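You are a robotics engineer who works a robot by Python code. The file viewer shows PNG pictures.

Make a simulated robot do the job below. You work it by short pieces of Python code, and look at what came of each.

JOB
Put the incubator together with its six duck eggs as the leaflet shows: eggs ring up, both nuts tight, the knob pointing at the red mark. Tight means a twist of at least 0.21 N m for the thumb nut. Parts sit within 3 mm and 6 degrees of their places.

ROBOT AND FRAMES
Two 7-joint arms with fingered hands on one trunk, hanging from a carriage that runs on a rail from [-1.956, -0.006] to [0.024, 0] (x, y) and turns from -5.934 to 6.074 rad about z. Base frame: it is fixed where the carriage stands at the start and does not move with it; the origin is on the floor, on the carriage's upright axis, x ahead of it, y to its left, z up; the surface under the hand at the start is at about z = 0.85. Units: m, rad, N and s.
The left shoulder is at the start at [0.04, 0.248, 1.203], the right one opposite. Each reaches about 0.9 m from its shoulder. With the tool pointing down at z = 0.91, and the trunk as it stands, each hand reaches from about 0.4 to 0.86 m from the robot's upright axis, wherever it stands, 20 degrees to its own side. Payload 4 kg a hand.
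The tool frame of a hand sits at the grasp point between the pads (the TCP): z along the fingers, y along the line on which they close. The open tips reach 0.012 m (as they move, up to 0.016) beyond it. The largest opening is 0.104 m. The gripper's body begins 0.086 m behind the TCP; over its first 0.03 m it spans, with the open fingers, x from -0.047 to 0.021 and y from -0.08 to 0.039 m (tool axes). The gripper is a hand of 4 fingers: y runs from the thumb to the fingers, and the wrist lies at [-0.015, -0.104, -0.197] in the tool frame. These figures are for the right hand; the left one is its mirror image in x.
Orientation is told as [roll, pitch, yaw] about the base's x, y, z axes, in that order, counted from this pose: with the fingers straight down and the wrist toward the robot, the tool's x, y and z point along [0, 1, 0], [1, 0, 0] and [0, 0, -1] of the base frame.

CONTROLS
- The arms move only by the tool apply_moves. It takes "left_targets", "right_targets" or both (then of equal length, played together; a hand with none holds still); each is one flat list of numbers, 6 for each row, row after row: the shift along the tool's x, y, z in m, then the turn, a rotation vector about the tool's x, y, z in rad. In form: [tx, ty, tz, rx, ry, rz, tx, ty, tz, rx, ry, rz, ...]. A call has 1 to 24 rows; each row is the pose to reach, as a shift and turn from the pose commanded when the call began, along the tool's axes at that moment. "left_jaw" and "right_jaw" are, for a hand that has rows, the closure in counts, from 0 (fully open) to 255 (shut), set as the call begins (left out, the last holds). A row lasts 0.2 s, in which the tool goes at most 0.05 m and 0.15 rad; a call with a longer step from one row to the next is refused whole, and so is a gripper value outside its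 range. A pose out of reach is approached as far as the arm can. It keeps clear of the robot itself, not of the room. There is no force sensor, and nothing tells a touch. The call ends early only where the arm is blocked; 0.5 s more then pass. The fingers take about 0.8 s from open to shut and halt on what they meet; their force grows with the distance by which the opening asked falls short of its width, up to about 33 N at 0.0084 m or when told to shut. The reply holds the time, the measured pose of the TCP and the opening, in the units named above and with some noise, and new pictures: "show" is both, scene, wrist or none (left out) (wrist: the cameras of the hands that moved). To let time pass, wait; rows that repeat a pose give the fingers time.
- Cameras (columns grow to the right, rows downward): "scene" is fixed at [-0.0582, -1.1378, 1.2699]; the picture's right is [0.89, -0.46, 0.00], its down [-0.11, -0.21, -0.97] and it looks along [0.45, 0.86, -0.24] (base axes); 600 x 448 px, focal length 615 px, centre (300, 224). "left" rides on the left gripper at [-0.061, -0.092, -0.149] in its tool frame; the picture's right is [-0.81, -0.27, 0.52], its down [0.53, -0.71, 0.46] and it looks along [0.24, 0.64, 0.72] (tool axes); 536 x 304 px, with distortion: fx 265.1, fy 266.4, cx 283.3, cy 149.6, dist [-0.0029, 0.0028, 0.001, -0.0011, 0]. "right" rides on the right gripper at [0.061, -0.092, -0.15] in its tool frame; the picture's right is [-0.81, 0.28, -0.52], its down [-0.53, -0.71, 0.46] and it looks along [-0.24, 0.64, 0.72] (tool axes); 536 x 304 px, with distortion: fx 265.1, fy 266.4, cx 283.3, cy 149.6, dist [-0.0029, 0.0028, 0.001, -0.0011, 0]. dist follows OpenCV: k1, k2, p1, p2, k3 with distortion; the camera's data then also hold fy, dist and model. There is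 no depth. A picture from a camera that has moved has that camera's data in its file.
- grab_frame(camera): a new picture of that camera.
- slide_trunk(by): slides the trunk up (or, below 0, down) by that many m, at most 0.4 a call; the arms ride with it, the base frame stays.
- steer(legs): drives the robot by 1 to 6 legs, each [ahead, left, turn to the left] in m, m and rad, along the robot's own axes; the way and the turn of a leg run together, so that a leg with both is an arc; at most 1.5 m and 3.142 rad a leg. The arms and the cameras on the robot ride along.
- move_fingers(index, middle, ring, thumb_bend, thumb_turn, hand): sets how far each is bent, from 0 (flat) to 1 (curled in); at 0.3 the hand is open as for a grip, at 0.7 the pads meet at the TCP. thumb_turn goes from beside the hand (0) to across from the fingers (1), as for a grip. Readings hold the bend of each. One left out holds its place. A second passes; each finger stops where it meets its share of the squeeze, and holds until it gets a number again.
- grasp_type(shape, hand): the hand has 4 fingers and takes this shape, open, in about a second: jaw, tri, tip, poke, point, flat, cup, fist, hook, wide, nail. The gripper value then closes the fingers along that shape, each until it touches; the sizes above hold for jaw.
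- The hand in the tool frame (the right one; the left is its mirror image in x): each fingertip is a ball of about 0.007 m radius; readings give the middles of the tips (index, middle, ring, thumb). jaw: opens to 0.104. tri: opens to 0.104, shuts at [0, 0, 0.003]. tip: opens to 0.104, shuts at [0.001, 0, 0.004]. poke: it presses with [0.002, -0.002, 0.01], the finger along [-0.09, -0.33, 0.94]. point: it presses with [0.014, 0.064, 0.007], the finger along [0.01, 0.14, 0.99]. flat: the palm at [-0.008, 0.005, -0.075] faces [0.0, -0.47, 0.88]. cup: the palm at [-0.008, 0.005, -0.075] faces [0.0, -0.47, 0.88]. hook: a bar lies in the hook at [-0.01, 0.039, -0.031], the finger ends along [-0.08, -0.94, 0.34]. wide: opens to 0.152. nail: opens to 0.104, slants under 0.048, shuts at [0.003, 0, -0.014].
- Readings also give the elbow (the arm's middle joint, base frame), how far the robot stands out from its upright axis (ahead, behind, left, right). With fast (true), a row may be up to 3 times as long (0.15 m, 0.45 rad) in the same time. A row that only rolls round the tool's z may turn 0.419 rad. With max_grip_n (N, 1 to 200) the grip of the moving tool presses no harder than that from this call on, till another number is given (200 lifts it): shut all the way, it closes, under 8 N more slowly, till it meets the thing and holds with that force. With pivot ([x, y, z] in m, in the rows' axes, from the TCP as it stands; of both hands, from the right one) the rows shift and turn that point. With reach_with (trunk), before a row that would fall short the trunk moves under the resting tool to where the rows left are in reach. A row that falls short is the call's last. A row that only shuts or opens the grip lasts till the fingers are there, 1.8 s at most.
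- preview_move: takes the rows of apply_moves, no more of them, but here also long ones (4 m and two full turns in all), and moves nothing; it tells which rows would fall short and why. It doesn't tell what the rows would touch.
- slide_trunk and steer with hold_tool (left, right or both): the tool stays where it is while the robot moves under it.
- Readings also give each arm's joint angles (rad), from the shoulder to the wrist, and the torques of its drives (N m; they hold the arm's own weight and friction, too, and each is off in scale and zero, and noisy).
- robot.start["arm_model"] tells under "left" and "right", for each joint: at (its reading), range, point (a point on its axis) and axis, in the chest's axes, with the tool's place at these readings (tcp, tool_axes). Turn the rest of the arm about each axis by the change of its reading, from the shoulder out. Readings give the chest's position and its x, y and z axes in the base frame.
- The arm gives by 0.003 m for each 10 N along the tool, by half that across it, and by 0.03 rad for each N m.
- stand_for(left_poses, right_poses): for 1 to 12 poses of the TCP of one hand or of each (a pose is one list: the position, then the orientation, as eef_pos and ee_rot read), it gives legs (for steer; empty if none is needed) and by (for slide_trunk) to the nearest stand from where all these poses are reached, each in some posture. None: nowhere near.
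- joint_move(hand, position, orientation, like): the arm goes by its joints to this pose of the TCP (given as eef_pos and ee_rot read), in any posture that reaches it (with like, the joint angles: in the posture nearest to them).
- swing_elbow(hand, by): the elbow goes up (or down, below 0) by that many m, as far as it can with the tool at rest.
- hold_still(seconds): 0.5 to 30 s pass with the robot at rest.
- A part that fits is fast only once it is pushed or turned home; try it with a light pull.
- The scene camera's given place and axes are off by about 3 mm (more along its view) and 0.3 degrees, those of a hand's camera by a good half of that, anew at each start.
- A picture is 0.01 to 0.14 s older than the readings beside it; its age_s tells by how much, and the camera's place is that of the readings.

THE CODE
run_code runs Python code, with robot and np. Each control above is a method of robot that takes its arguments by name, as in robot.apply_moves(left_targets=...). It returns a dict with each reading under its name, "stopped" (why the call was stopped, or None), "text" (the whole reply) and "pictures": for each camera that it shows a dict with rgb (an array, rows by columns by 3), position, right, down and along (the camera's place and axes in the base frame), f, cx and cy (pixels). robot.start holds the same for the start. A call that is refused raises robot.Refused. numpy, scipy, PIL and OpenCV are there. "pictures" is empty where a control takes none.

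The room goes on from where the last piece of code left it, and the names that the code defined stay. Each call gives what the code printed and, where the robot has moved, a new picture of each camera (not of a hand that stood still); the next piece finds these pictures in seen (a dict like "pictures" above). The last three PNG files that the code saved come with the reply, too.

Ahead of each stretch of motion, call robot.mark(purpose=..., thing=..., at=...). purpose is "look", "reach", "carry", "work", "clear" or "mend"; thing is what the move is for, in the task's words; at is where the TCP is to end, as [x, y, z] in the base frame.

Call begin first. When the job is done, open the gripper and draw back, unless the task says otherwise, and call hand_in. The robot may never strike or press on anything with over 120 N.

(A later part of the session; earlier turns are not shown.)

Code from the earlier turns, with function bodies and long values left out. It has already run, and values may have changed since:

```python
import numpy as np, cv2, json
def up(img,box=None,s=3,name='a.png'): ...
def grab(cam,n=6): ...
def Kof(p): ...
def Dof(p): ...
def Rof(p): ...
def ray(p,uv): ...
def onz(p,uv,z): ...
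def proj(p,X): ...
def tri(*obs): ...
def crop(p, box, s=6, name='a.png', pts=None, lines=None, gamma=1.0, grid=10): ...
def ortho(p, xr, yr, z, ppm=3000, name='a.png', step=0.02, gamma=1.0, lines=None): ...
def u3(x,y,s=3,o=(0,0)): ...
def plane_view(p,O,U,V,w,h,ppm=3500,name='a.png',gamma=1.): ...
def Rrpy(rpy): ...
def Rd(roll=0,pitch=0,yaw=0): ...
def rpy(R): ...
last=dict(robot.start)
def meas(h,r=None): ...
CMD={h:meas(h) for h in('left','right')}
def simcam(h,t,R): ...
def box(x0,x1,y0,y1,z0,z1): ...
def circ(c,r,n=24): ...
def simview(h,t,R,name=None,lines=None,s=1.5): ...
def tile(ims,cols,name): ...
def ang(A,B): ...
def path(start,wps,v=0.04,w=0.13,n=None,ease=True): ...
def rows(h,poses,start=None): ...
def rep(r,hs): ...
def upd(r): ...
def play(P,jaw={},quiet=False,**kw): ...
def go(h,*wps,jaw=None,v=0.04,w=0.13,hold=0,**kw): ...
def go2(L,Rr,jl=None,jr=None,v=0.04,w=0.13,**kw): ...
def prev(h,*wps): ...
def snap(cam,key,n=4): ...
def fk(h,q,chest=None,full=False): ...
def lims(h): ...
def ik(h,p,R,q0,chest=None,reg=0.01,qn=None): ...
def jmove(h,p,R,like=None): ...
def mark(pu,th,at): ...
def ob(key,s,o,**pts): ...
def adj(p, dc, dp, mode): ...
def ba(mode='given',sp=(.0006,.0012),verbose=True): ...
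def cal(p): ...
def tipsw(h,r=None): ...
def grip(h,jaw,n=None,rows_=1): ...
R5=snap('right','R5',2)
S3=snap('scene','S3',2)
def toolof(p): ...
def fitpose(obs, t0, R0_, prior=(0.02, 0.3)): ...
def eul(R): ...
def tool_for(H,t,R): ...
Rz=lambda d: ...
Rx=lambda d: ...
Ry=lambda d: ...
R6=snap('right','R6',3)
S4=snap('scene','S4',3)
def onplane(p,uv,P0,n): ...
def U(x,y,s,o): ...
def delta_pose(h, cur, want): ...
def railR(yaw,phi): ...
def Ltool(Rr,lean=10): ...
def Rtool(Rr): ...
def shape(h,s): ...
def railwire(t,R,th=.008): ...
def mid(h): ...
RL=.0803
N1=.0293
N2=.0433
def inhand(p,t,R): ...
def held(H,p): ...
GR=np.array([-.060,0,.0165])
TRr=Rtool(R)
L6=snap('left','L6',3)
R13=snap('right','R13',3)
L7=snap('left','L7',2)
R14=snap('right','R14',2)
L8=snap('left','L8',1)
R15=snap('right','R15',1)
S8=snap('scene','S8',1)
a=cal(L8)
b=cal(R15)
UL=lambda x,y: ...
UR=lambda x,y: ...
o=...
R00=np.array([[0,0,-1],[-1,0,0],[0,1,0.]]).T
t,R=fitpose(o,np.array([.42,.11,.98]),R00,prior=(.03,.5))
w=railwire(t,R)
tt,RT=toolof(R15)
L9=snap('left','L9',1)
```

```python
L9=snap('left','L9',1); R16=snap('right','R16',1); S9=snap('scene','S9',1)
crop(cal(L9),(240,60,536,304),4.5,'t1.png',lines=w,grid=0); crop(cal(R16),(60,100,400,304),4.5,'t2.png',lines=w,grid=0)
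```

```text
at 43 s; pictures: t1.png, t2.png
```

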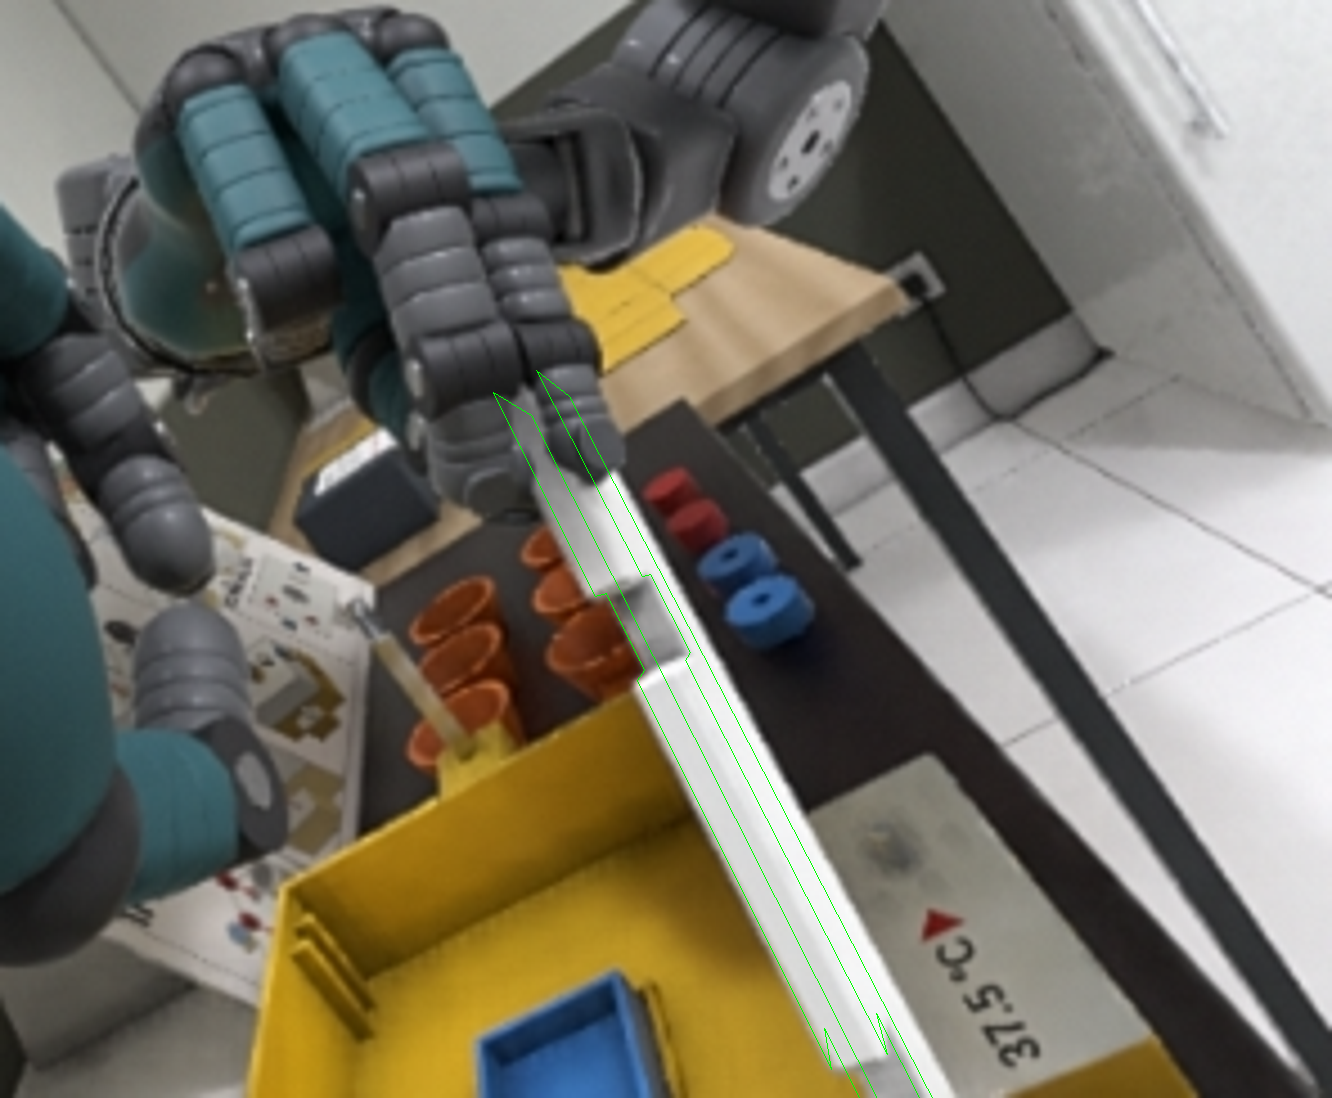

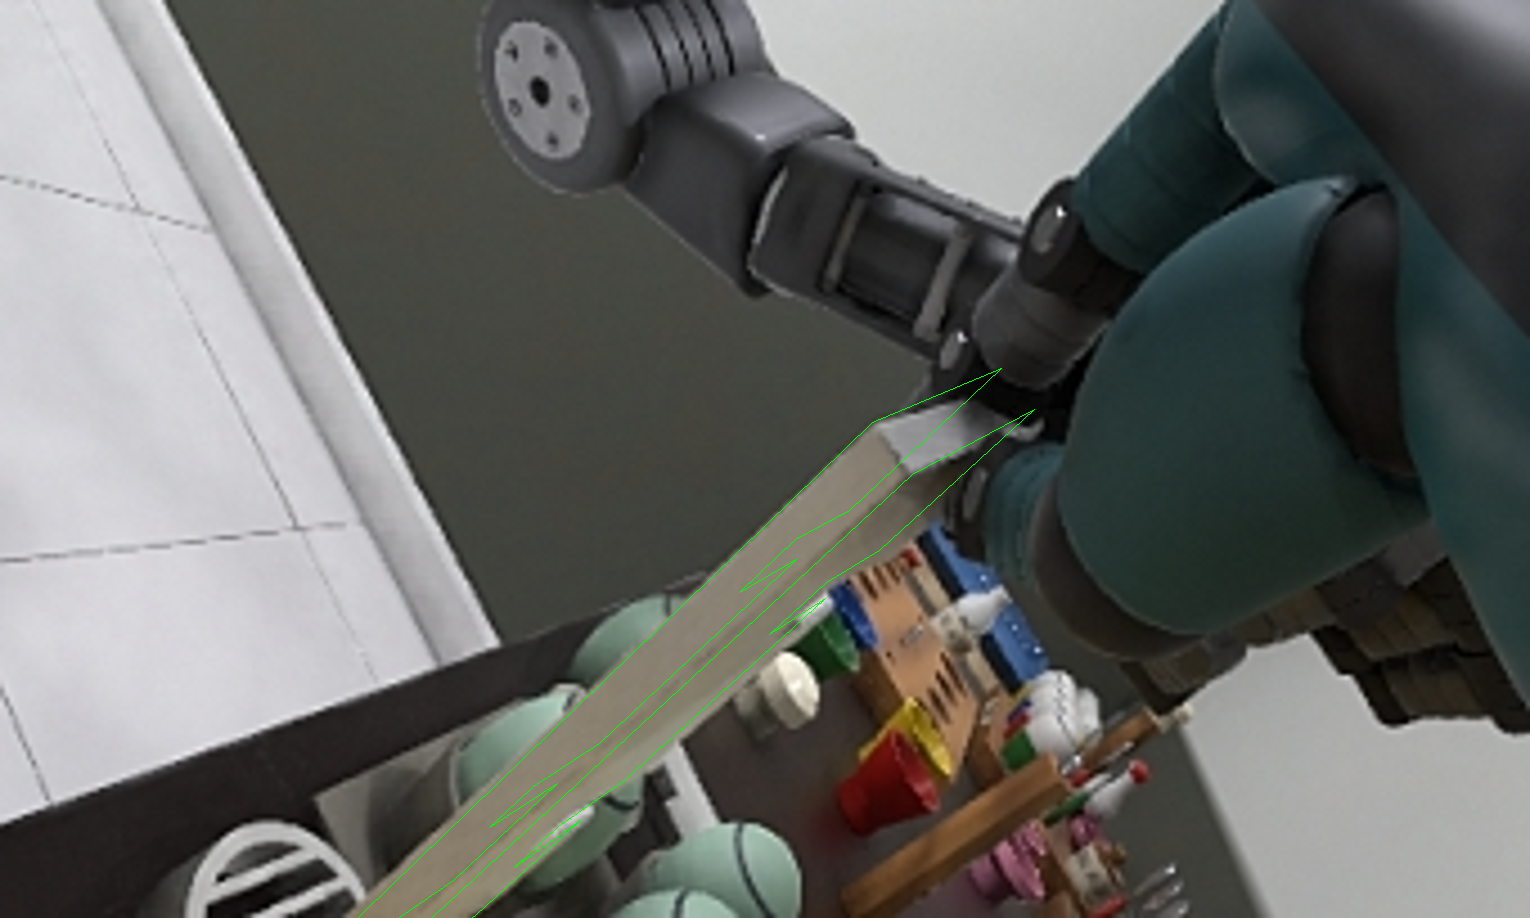

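```python
RP=(t,R)
def intool(p,uv,x=0):
    tt,RT=toolof(p); X=onplane(cal(p),uv,tt+RT[:,0]*x,RT[:,0]); return RT.T@(X-tt)
tt,RT=toolof(R13)
for nm,ur,ul in[('IP',U(660,785,5,(130,80)),U(745,462,4,(140,30))),('MCP',U(880,830,5,(130,80)),U(697,372,4,(140,30)))]:
    X,e=tri((cal(R13),ur),(cal(L6),ul)); print(nm,RT.T@(X-tt),e)
for x in(0,-.01):
    print([intool(R14,uv,x) for uv in[(362,172),(335,195),(305,243),(283,210)]])
# side views of the right hand
tt,RT=toolof(R6); g=[[tt+RT@np.array([0,y,z]) for z in(-.09,.01)] for y in np.arange(-.06,.061,.02)]+[[tt+RT@np.array([0,y,z]) for y in(-.06,.06)] for z in np.arange(-.08,.01,.02)]
crop(cal(S4),(245,185,325,260),12,'t1.png',lines=g,grid=0)
tt,RT=toolof(R5); g=[[tt+RT@np.array([x,-.04,z]) for z in(-.1,.01)] for x in np.arange(-.04,.041,.02)]+[[tt+RT@np.array([x,-.04,z]) for x in(-.04,.04)] for z in np.arange(-.1,.01,.02)]
crop(cal(S3),(380,215,490,330),9,'t2.png',lines=g,grid=0)
```

```text
IP [ 0.0084 -0.0389 -0.0271] [[8.3, 4.5], [4.8, -0.5]]
MCP [ 0.0133 -0.0533 -0.0774] [[11.7, -1.6], [2.9, 1.6]]
[array([-0.    , -0.0147, -0.0801]), array([-0.    , -0.0202, -0.0636]), array([ 0.    , -0.0402, -0.0472]), array([ 0.    , -0.0109, -0.0121])]
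[array([-0.01  , -0.0023, -0.0686]), array([-0.01  , -0.0086, -0.0494]), array([-0.01  , -0.032 , -0.0304]), array([-0.01  ,  0.0022,  0.0105])]
at 43 s; pictures: t1.png, t2.png
```

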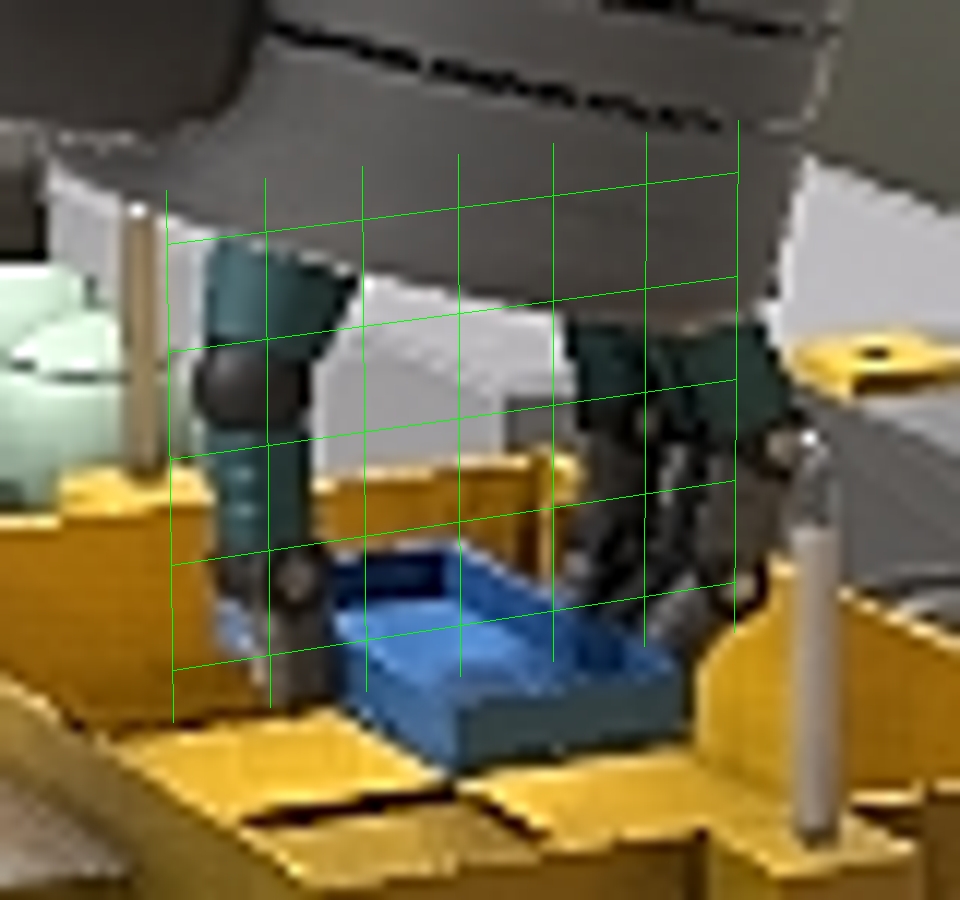

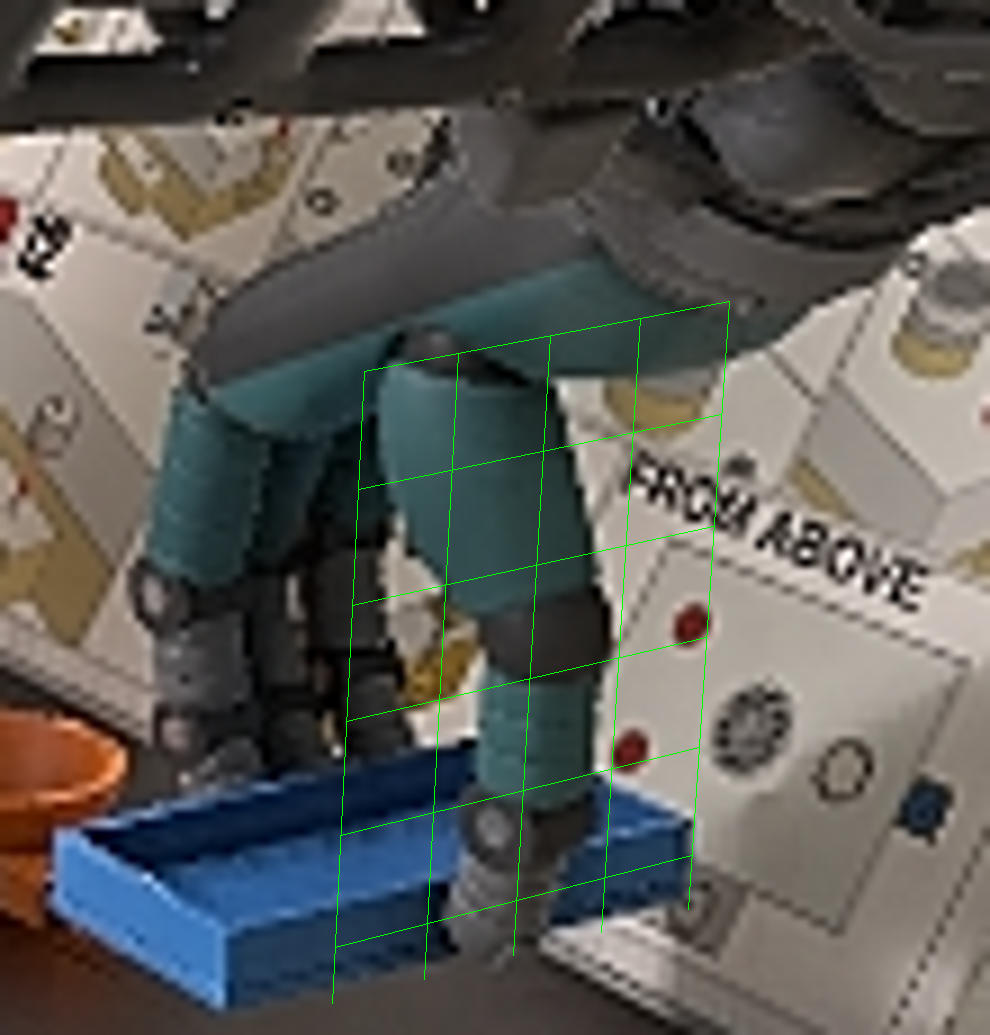

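```python
t,R=RP
def Ltool2(Rr,lean=5): return Rr@Ry(-lean)@np.array([[1,0,0],[0,-1,0],[0,0,-1.]]).T
TL2=Ltool2(R); print(R.T@TL2)
GL=np.array([-.0195,0,.0145])
prev('left',(t+R@[-.025,-.01,.115],TL2),(t+R@GL,TL2))
mark('mend','rail',t+R@GL)
c,Rc=CMD['left']
go('left',(c+[0,.035,.01],Rc@Rz(0)),(t+R@[-.028,0,.105],TL2),v=.03,w=.14)
shape('left','jaw')
go('left',(t+R@(GL+[-.003,0,.035]),TL2),jaw=178,v=.02,hold=1)
L10=snap('left','L10',2); R17=snap('right','R17',1)
print('left tips in rail frame',(tipsw('left')-t)@R,last['left_elbow'])
crop(cal(L10),(100,0,536,304),3.6,'t1.png',lines=w,grid=0); crop(cal(R17),(60,100,400,304),4.5,'t2.png',lines=w,pts=tipsw('left'),grid=0)
```

```text
[[ 0.9962 -0.      0.0872]
 [ 0.     -1.     -0.    ]
 [ 0.0872  0.     -0.9962]]
every row is in reach
left fingertips at the last pose, as now bent (base frame): [[0.43, 0.144, 1.017], [0.421, 0.181, 1.022], [0.42, 0.197, 1.012], [0.412, 0.148, 1.015]]
left t=46.4 pos [0.4241 0.2136 1.0519] rpy [-60.2  -6.2  -3. ] err mm [ 0.5 -0.4 -0. ] deg [-0.1 -0.   0.2] w 0.0 q [-0.49, 1.12, 0.4, 2.32, 1.8, -0.62, 0.52]
left jaw 0.0943 [[-0.0051, 0.0544, 0.0038], [0.0106, 0.0519, 0.0051], [0.0279, 0.0539, 0.0006], [-0.0007, -0.0565, 0.0017]] [0.33, 0.35, 0.34, 0.33, 0.98]
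left t=49.2 pos [0.4237 0.166  1.0232] rpy [-60.1  -6.3  -3.2] err mm [-0.3  0.2 -0.5] deg [-0.  -0.1  0.1] w 0.0312 q [-0.35, 1.28, 0.08, 2.35, 1.62, -0.37, 0.69]
left tips in rail frame [[-0.0279 -0.0209  0.0447]
 [-0.0106 -0.0249  0.0463]
 [ 0.0046 -0.0223  0.0515]
 [-0.0211  0.022   0.046 ]] [0.0358, 0.5594, 1.1092]
at 49 s; pictures: scene, left, t1.png, t2.png
```

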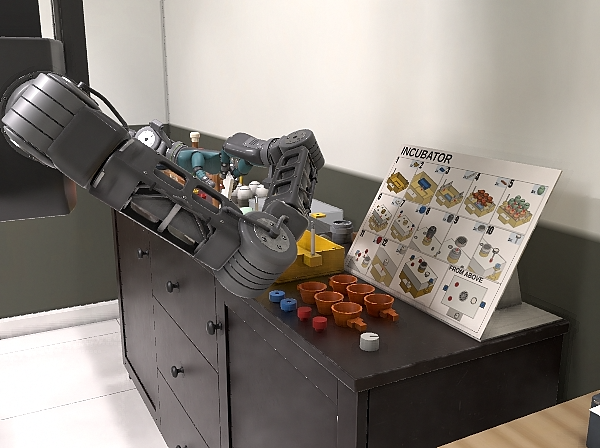

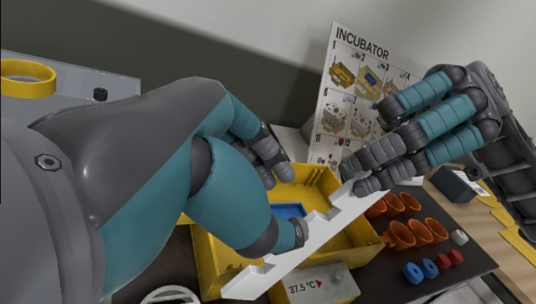

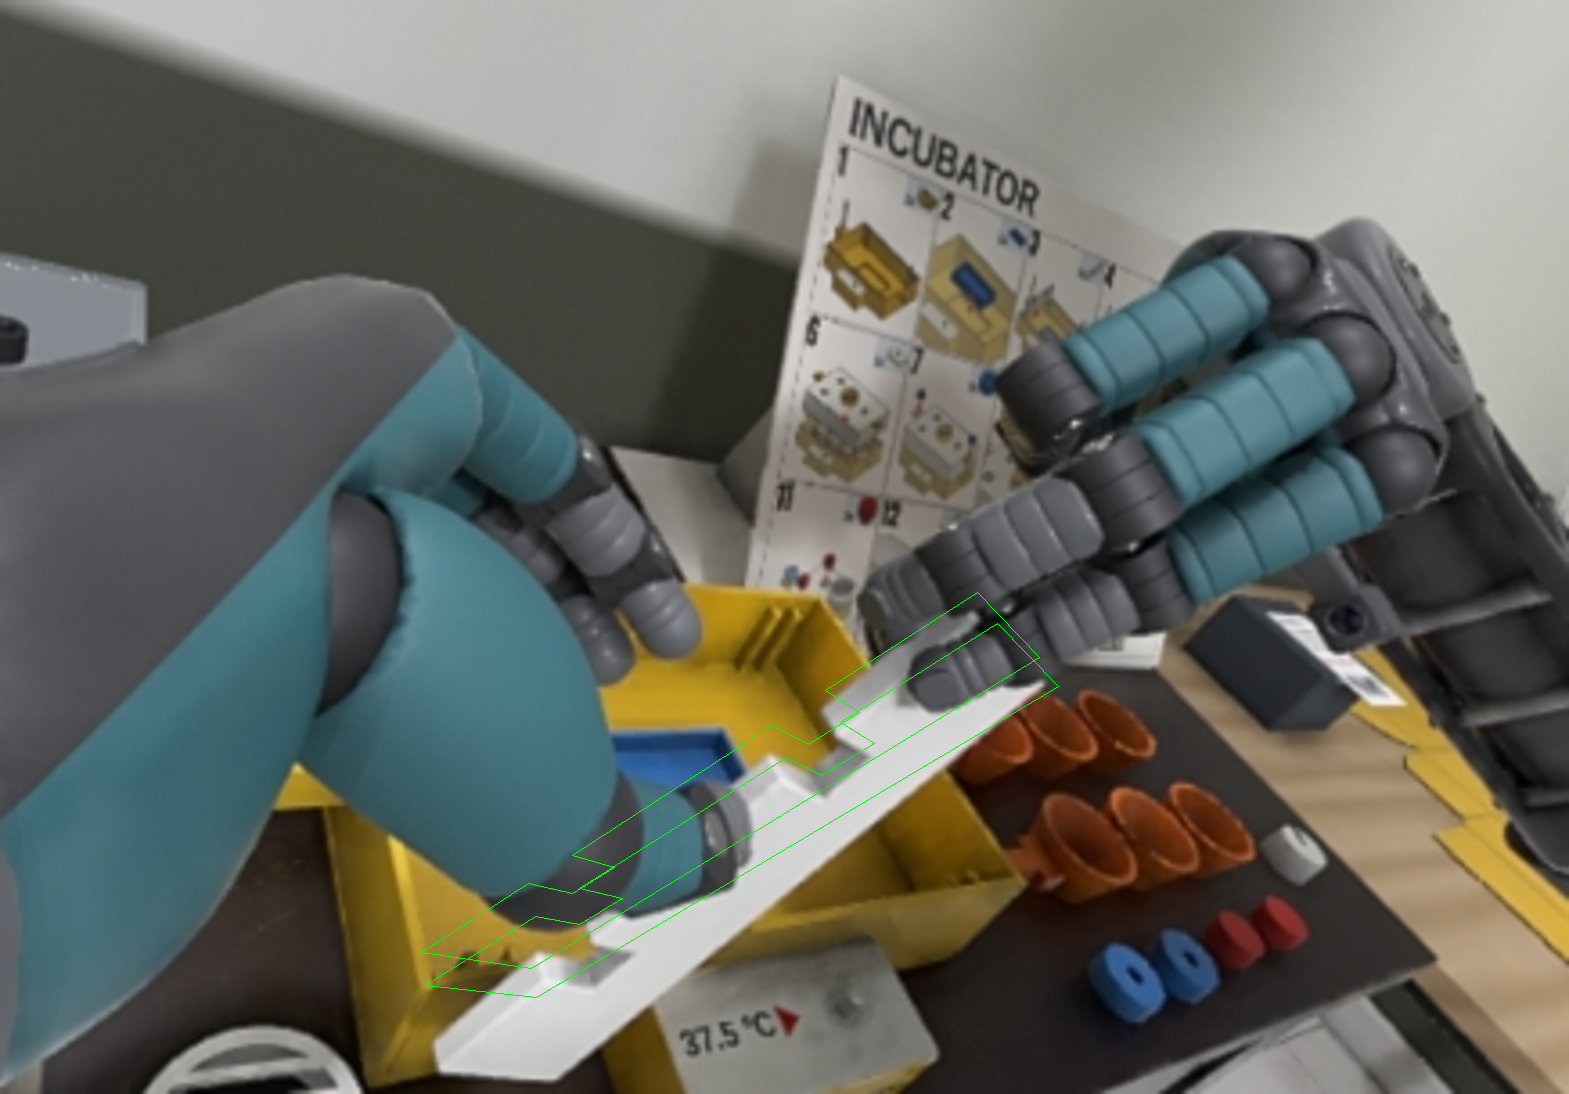

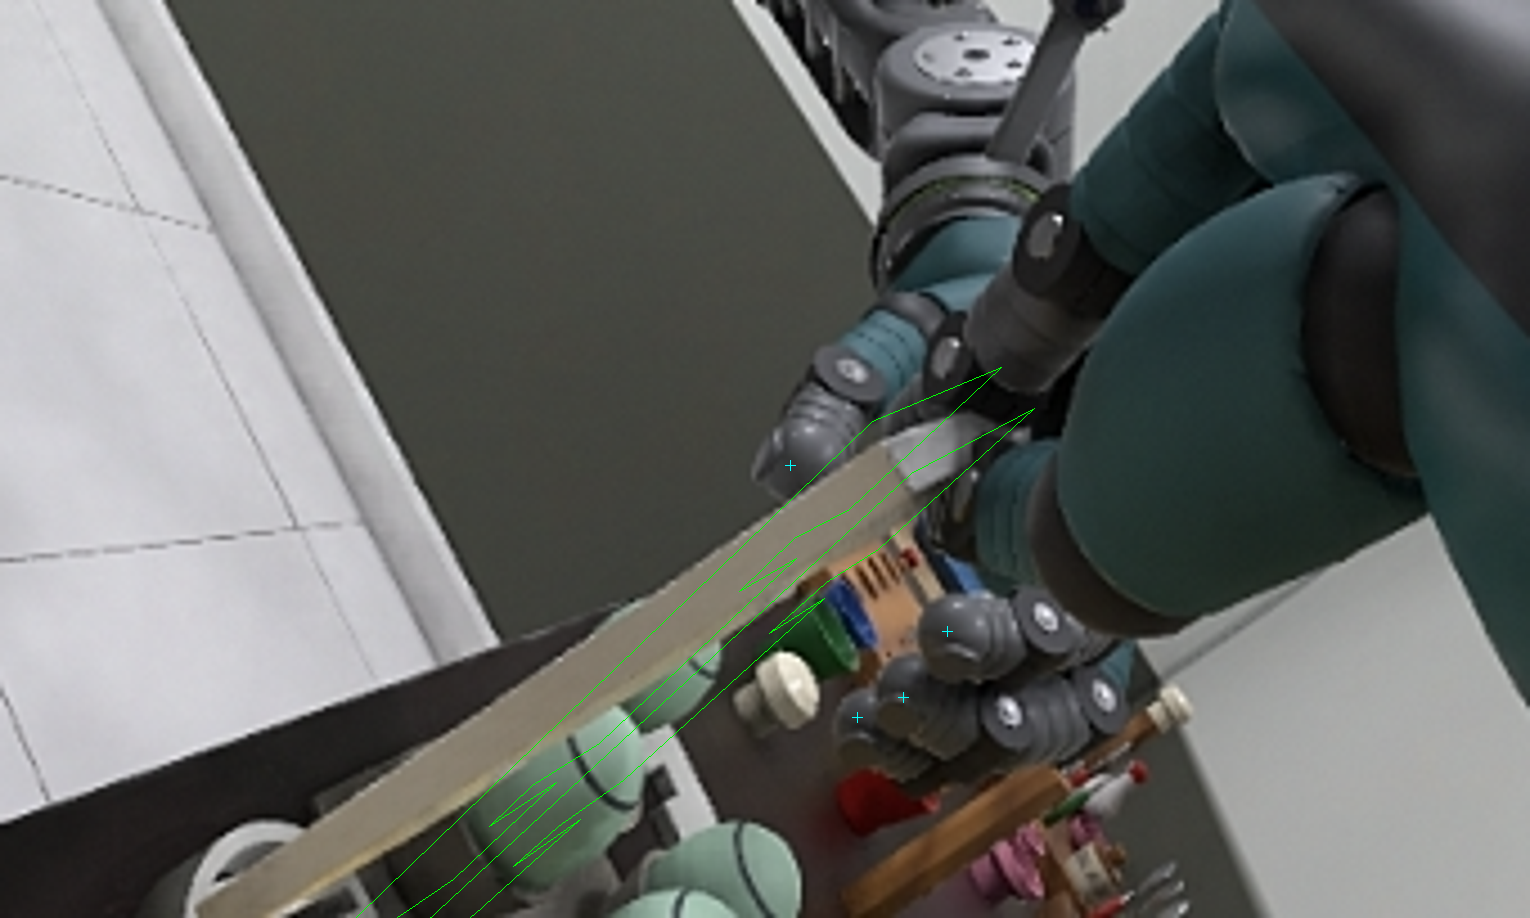

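```python
a=cal(L10); b=cal(R17); UL=lambda x,y:U(x,y,3.6,(100,0)); UR=lambda x,y:U(x,y,4.5,(60,100))
o=[(a,(RL,-.004,.02),UL(433,1042)),(a,(RL,.004,.02),UL(441,1073)),(a,(RL,.004,-.02),UL(553,1080)),(a,(N2,-.004,.02),UL(540,954)),(a,(-N1,-.004,.02),UL(778,755)),(a,(-N2,-.004,.02),UL(822,708)),(a,(-RL,.004,-.02),UL(1046,683)),
(b,(-RL,.004,-.02),UR(887,440)),(b,(-RL,-.004,-.02),UR(915,493)),(b,(RL,.004,-.02),UR(195,903))]
t,R=fitpose(o,RP[0],RP[1],prior=(.03,.5)); print(t,R)
print('ends',[t+R@np.array([i*RL,0,j*.02]) for i in(-1,1) for j in(-1,1)])
w=railwire(t,R); print('left tips in rail frame',(tipsw('left')-t)@R); print('right tips',(tipsw('right')-t)@R)
tile([crop(a,(200,140,420,304),4,None,lines=w,grid=0),crop(b,(80,160,330,304),3.8,None,lines=w,grid=0)],2,'t1.png')
TL2=Ltool2(R); prev('left',(t+R@(GL+[0,0,.022]),TL2),(t+R@GL,TL2))
```

```text
res px [-0.3  0.4 -0.4  1.3  0.8 -0.5 -0.2 -0.6 -1.1 -1.1  0.5  0.2  0.9 -1.  -1.1 -0.5  0.1  0.3  0.1  0.4]
[0.4171 0.1312 0.9811] [[-0.0204 -0.9998 -0.0018]
 [ 0.4106 -0.0101  0.9118]
 [-0.9116  0.0179  0.4107]]
ends [array([0.4188, 0.08  , 1.0461]), array([0.4187, 0.1165, 1.0625]), array([0.4155, 0.1459, 0.8997]), array([0.4155, 0.1824, 0.9161])]
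left tips in rail frame [[-0.0331 -0.0263  0.0441]
 [-0.0165 -0.0327  0.0458]
 [-0.0011 -0.0323  0.0511]
 [-0.0202  0.0152  0.0458]]
right tips [[-0.066   0.0048  0.0123]
 [-0.0694 -0.0099  0.0212]
 [-0.1301 -0.0287 -0.0055]
 [-0.0675 -0.0075  0.0125]]
every row is in reach
left fingertips at the last pose, as now bent (base frame): [[0.439, 0.13, 1.008], [0.441, 0.139, 0.993], [0.44, 0.15, 0.981], [0.396, 0.134, 1.004]]
at 49 s; pictures: scene, t1.png
```

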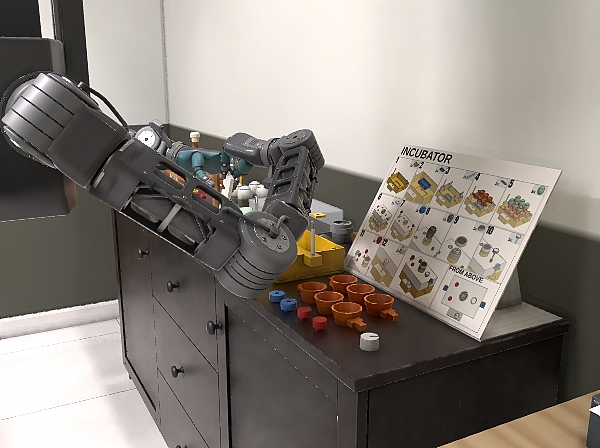

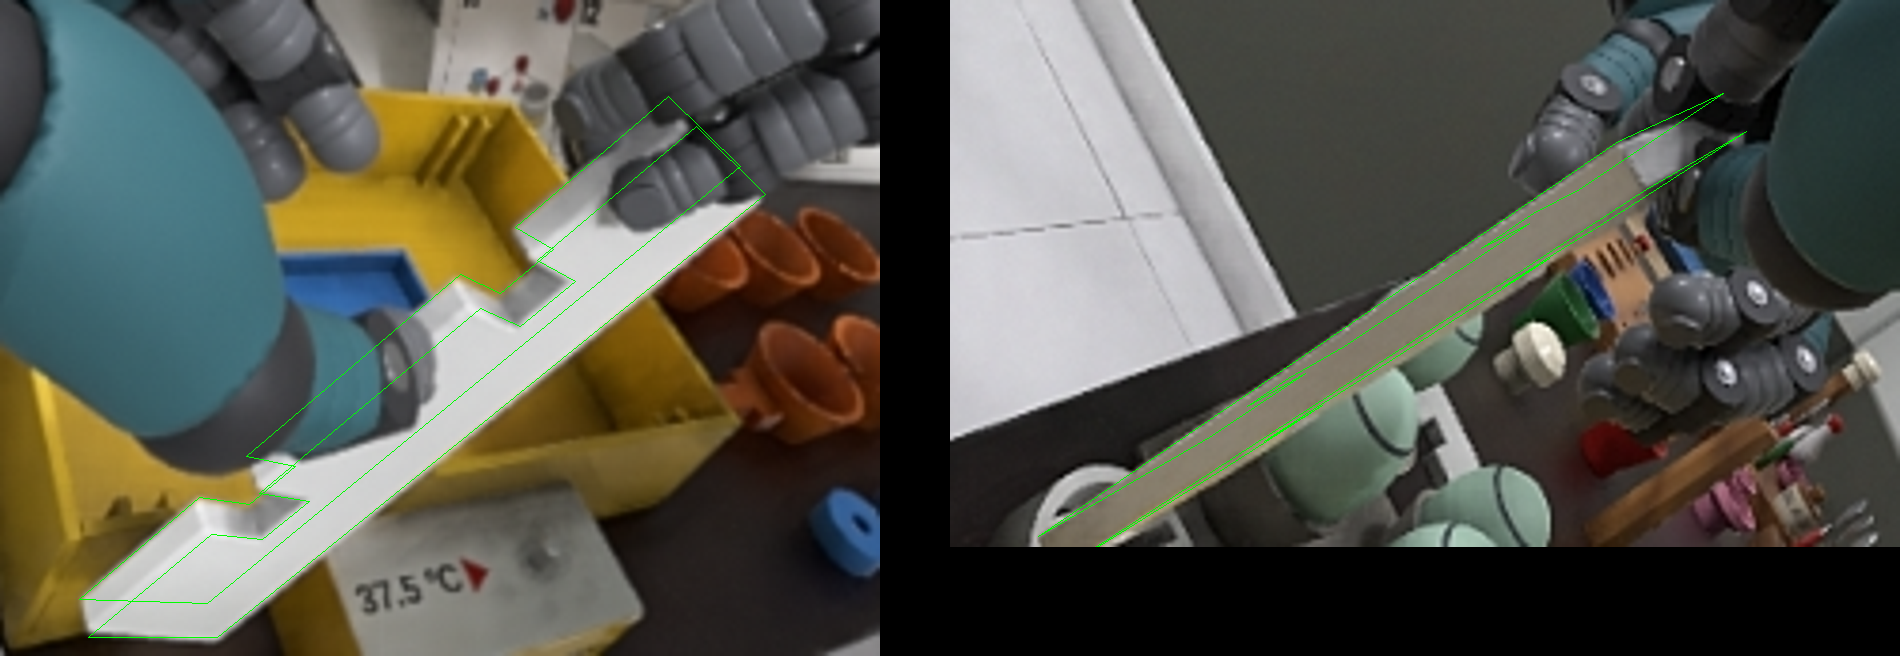

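```python
GL=np.array([-.019,.001,.0135])
go('left',(t+R@(GL+[0,0,.022]),TL2),(t+R@GL,TL2),v=.018,hold=1)
print('left tips in rail frame',(tipsw('left')-t)@R)
grip('left',255,25)
print('left tips in rail frame',(tipsw('left')-t)@R)
L11=snap('left','L11',1); R18=snap('right','R18',1)
crop(cal(L11),(100,60,480,304),4,'t1.png',lines=w,grid=0); crop(cal(R18),(60,100,400,304),4.5,'t2.png',lines=w,pts=tipsw('left'),grid=0)
```

```text
left t=50.8 pos [0.417  0.136  1.0022] rpy [-60.7   1.    0.6] err mm [ 0.5  0.3 -1.8] deg [ 0.  -0.1 -0. ] w 0.0315 q [-0.16, 1.24, -0.15, 2.4, 1.18, -0.46, 1.18]
left tips in rail frame [[-0.0232 -0.0209  0.0082]
 [-0.0059 -0.023   0.0103]
 [ 0.0094 -0.0222  0.0151]
 [-0.0158  0.0249  0.0107]]
left t=52.6 pos [0.4167 0.1359 1.0023] rpy [-60.7   0.9   0.5] err mm [ 0.2  0.2 -1.7] deg [ 0.  -0.1 -0.1] w 0.0011 q [-0.16, 1.24, -0.15, 2.4, 1.18, -0.45, 1.18]
tips [[-0.0032, 0.0062, 0.004], [0.0128, 0.0058, 0.0028], [0.0276, 0.0048, 0.0012], [-0.0003, -0.0109, 0.0018]] [0.7, 0.71, 0.71, 0.67, 1.0]
left tips in rail frame [[-0.0202 -0.0054  0.0087]
 [-0.0044 -0.0051  0.0113]
 [ 0.0102 -0.0041  0.0142]
 [-0.0175  0.0117  0.0112]]
at 53 s; pictures: scene, left, t1.png, t2.png
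```

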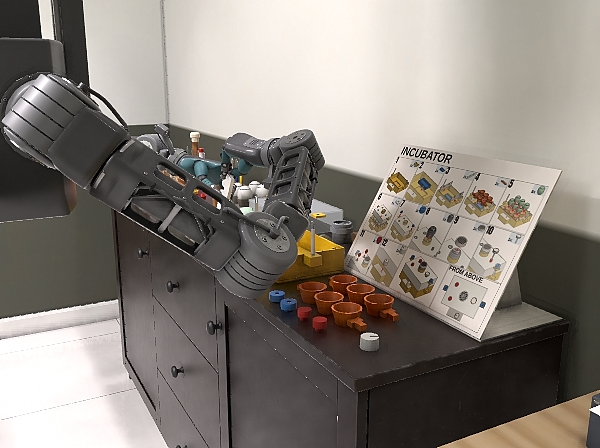

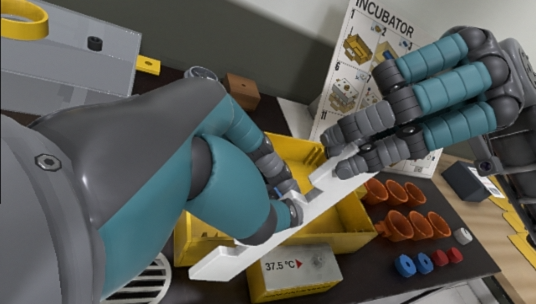

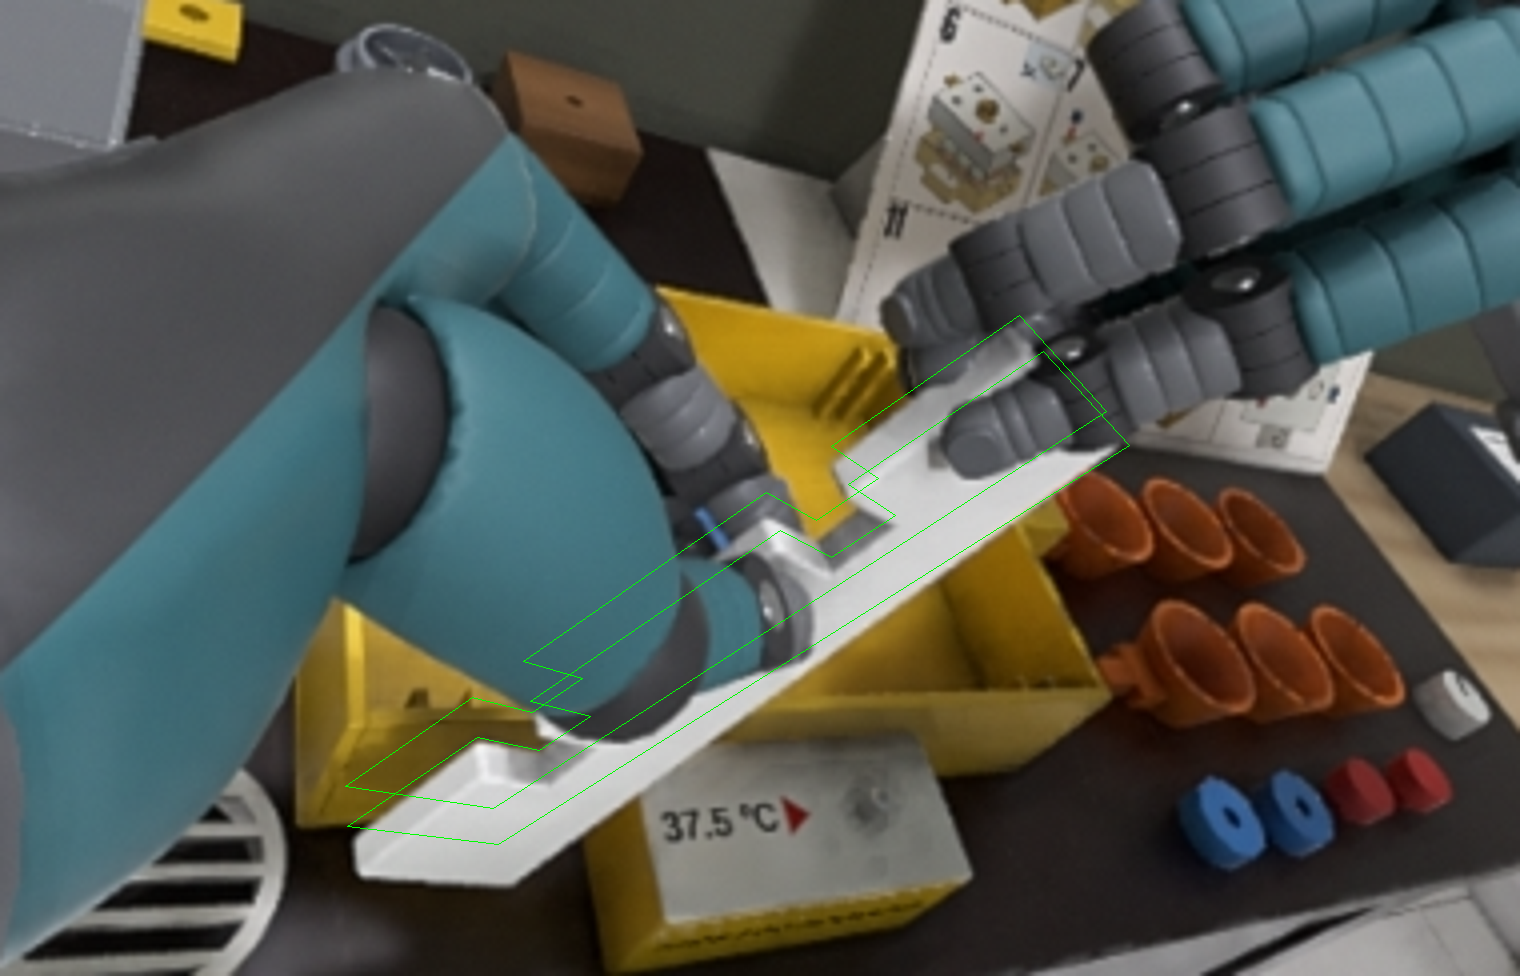

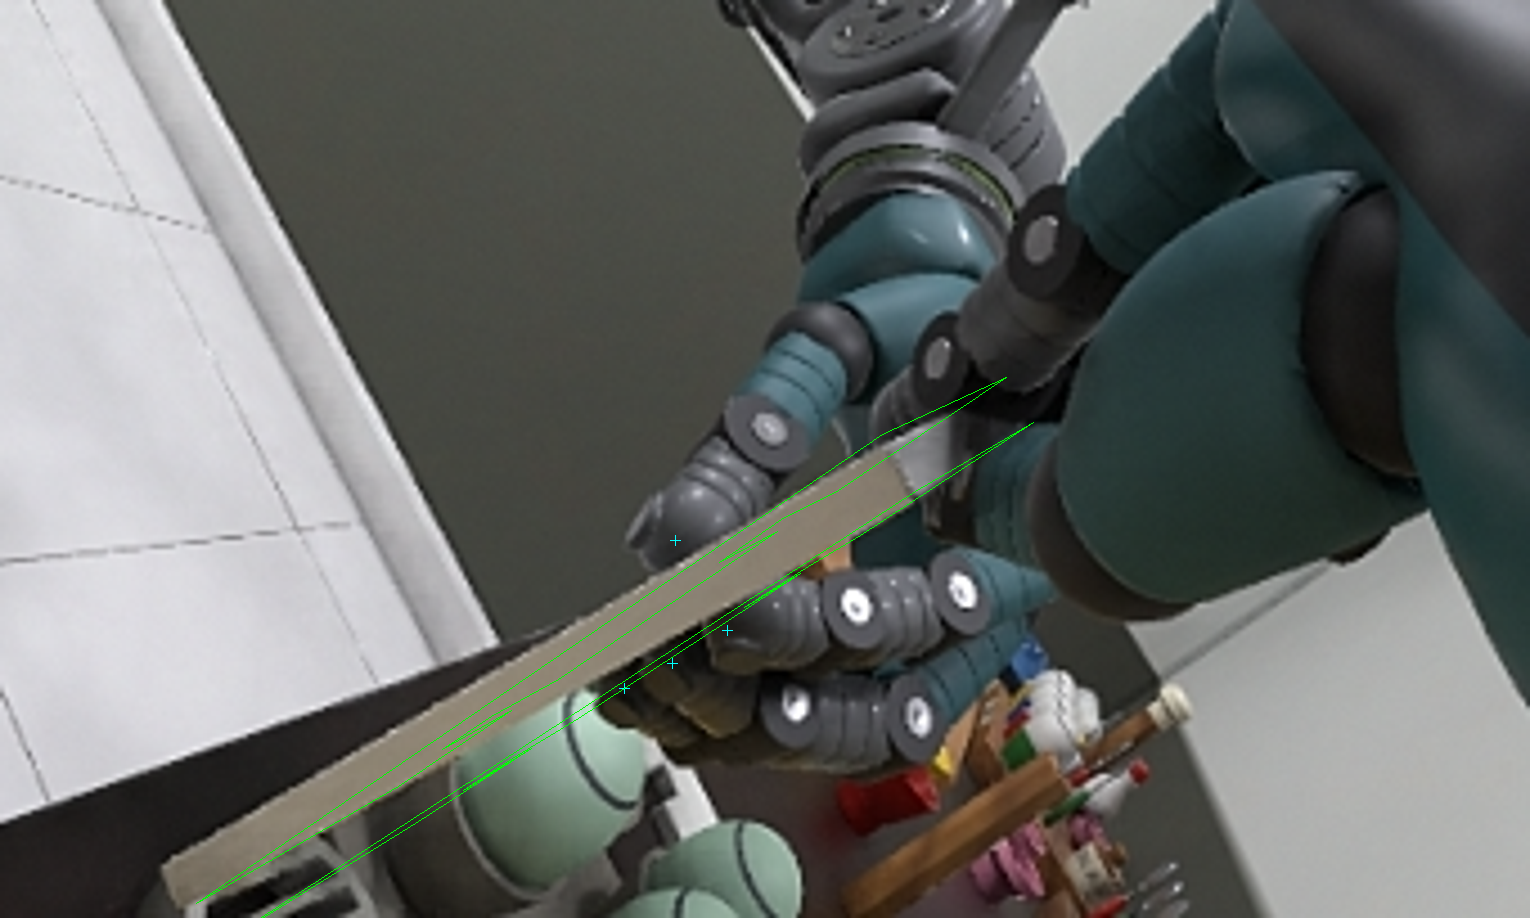

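```python
mark('clear','rail',(.47,-.07,1.04))
grip('right',195,rows_=1)
c,Rc=CMD['right']
WB=box(.437,.6075,-.073,.176,.85,.9065)+railwire(np.array([.5225,.152,.93]),np.eye(3))
tile([simview('right',(.47,-.07,1.04),Rd(0,0,y),lines=WB) for y in(25,45,65,85)],2,'t3.png')
go('right',(c+[0,-.025,.04],Rc),v=.025,hold=1)
L12=snap('left','L12',2); R19=snap('right','R19',2)
crop(cal(L12),(160,120,400,304),6,'t1.png'); crop(cal(R19),(60,120,400,304),4.5,'t2.png')
```

```text
right t=54.0 pos [0.4223 0.1153 1.0517] rpy [-32.9 -41.  137.2] err mm [ 0.  -0.8 -1.2] deg [ 0.  -0.2  0. ] w 0.0267 q [0.84, 0.37, -0.89, 1.69, 2.13, -1.08, -1.52]
tips [[0.0077, 0.0192, 0.0039], [-0.0087, 0.0188, 0.0038], [-0.0252, -0.0064, -0.0561], [0.0012, -0.0211, 0.0034]] [0.6, 0.61, 0.95, 0.59, 1.0]
right t=55.3 pos [0.4209 0.092  1.0914] rpy [-32.9 -41.  137.2] err mm [-1.4  0.9 -1.5] deg [ 0.  -0.2  0. ] w 0.0262 q [0.88, 0.43, -0.85, 1.75, 2.17, -1.1, -1.45]
at 55 s; pictures: scene, right, t3.png, t1.png, t2.png
```

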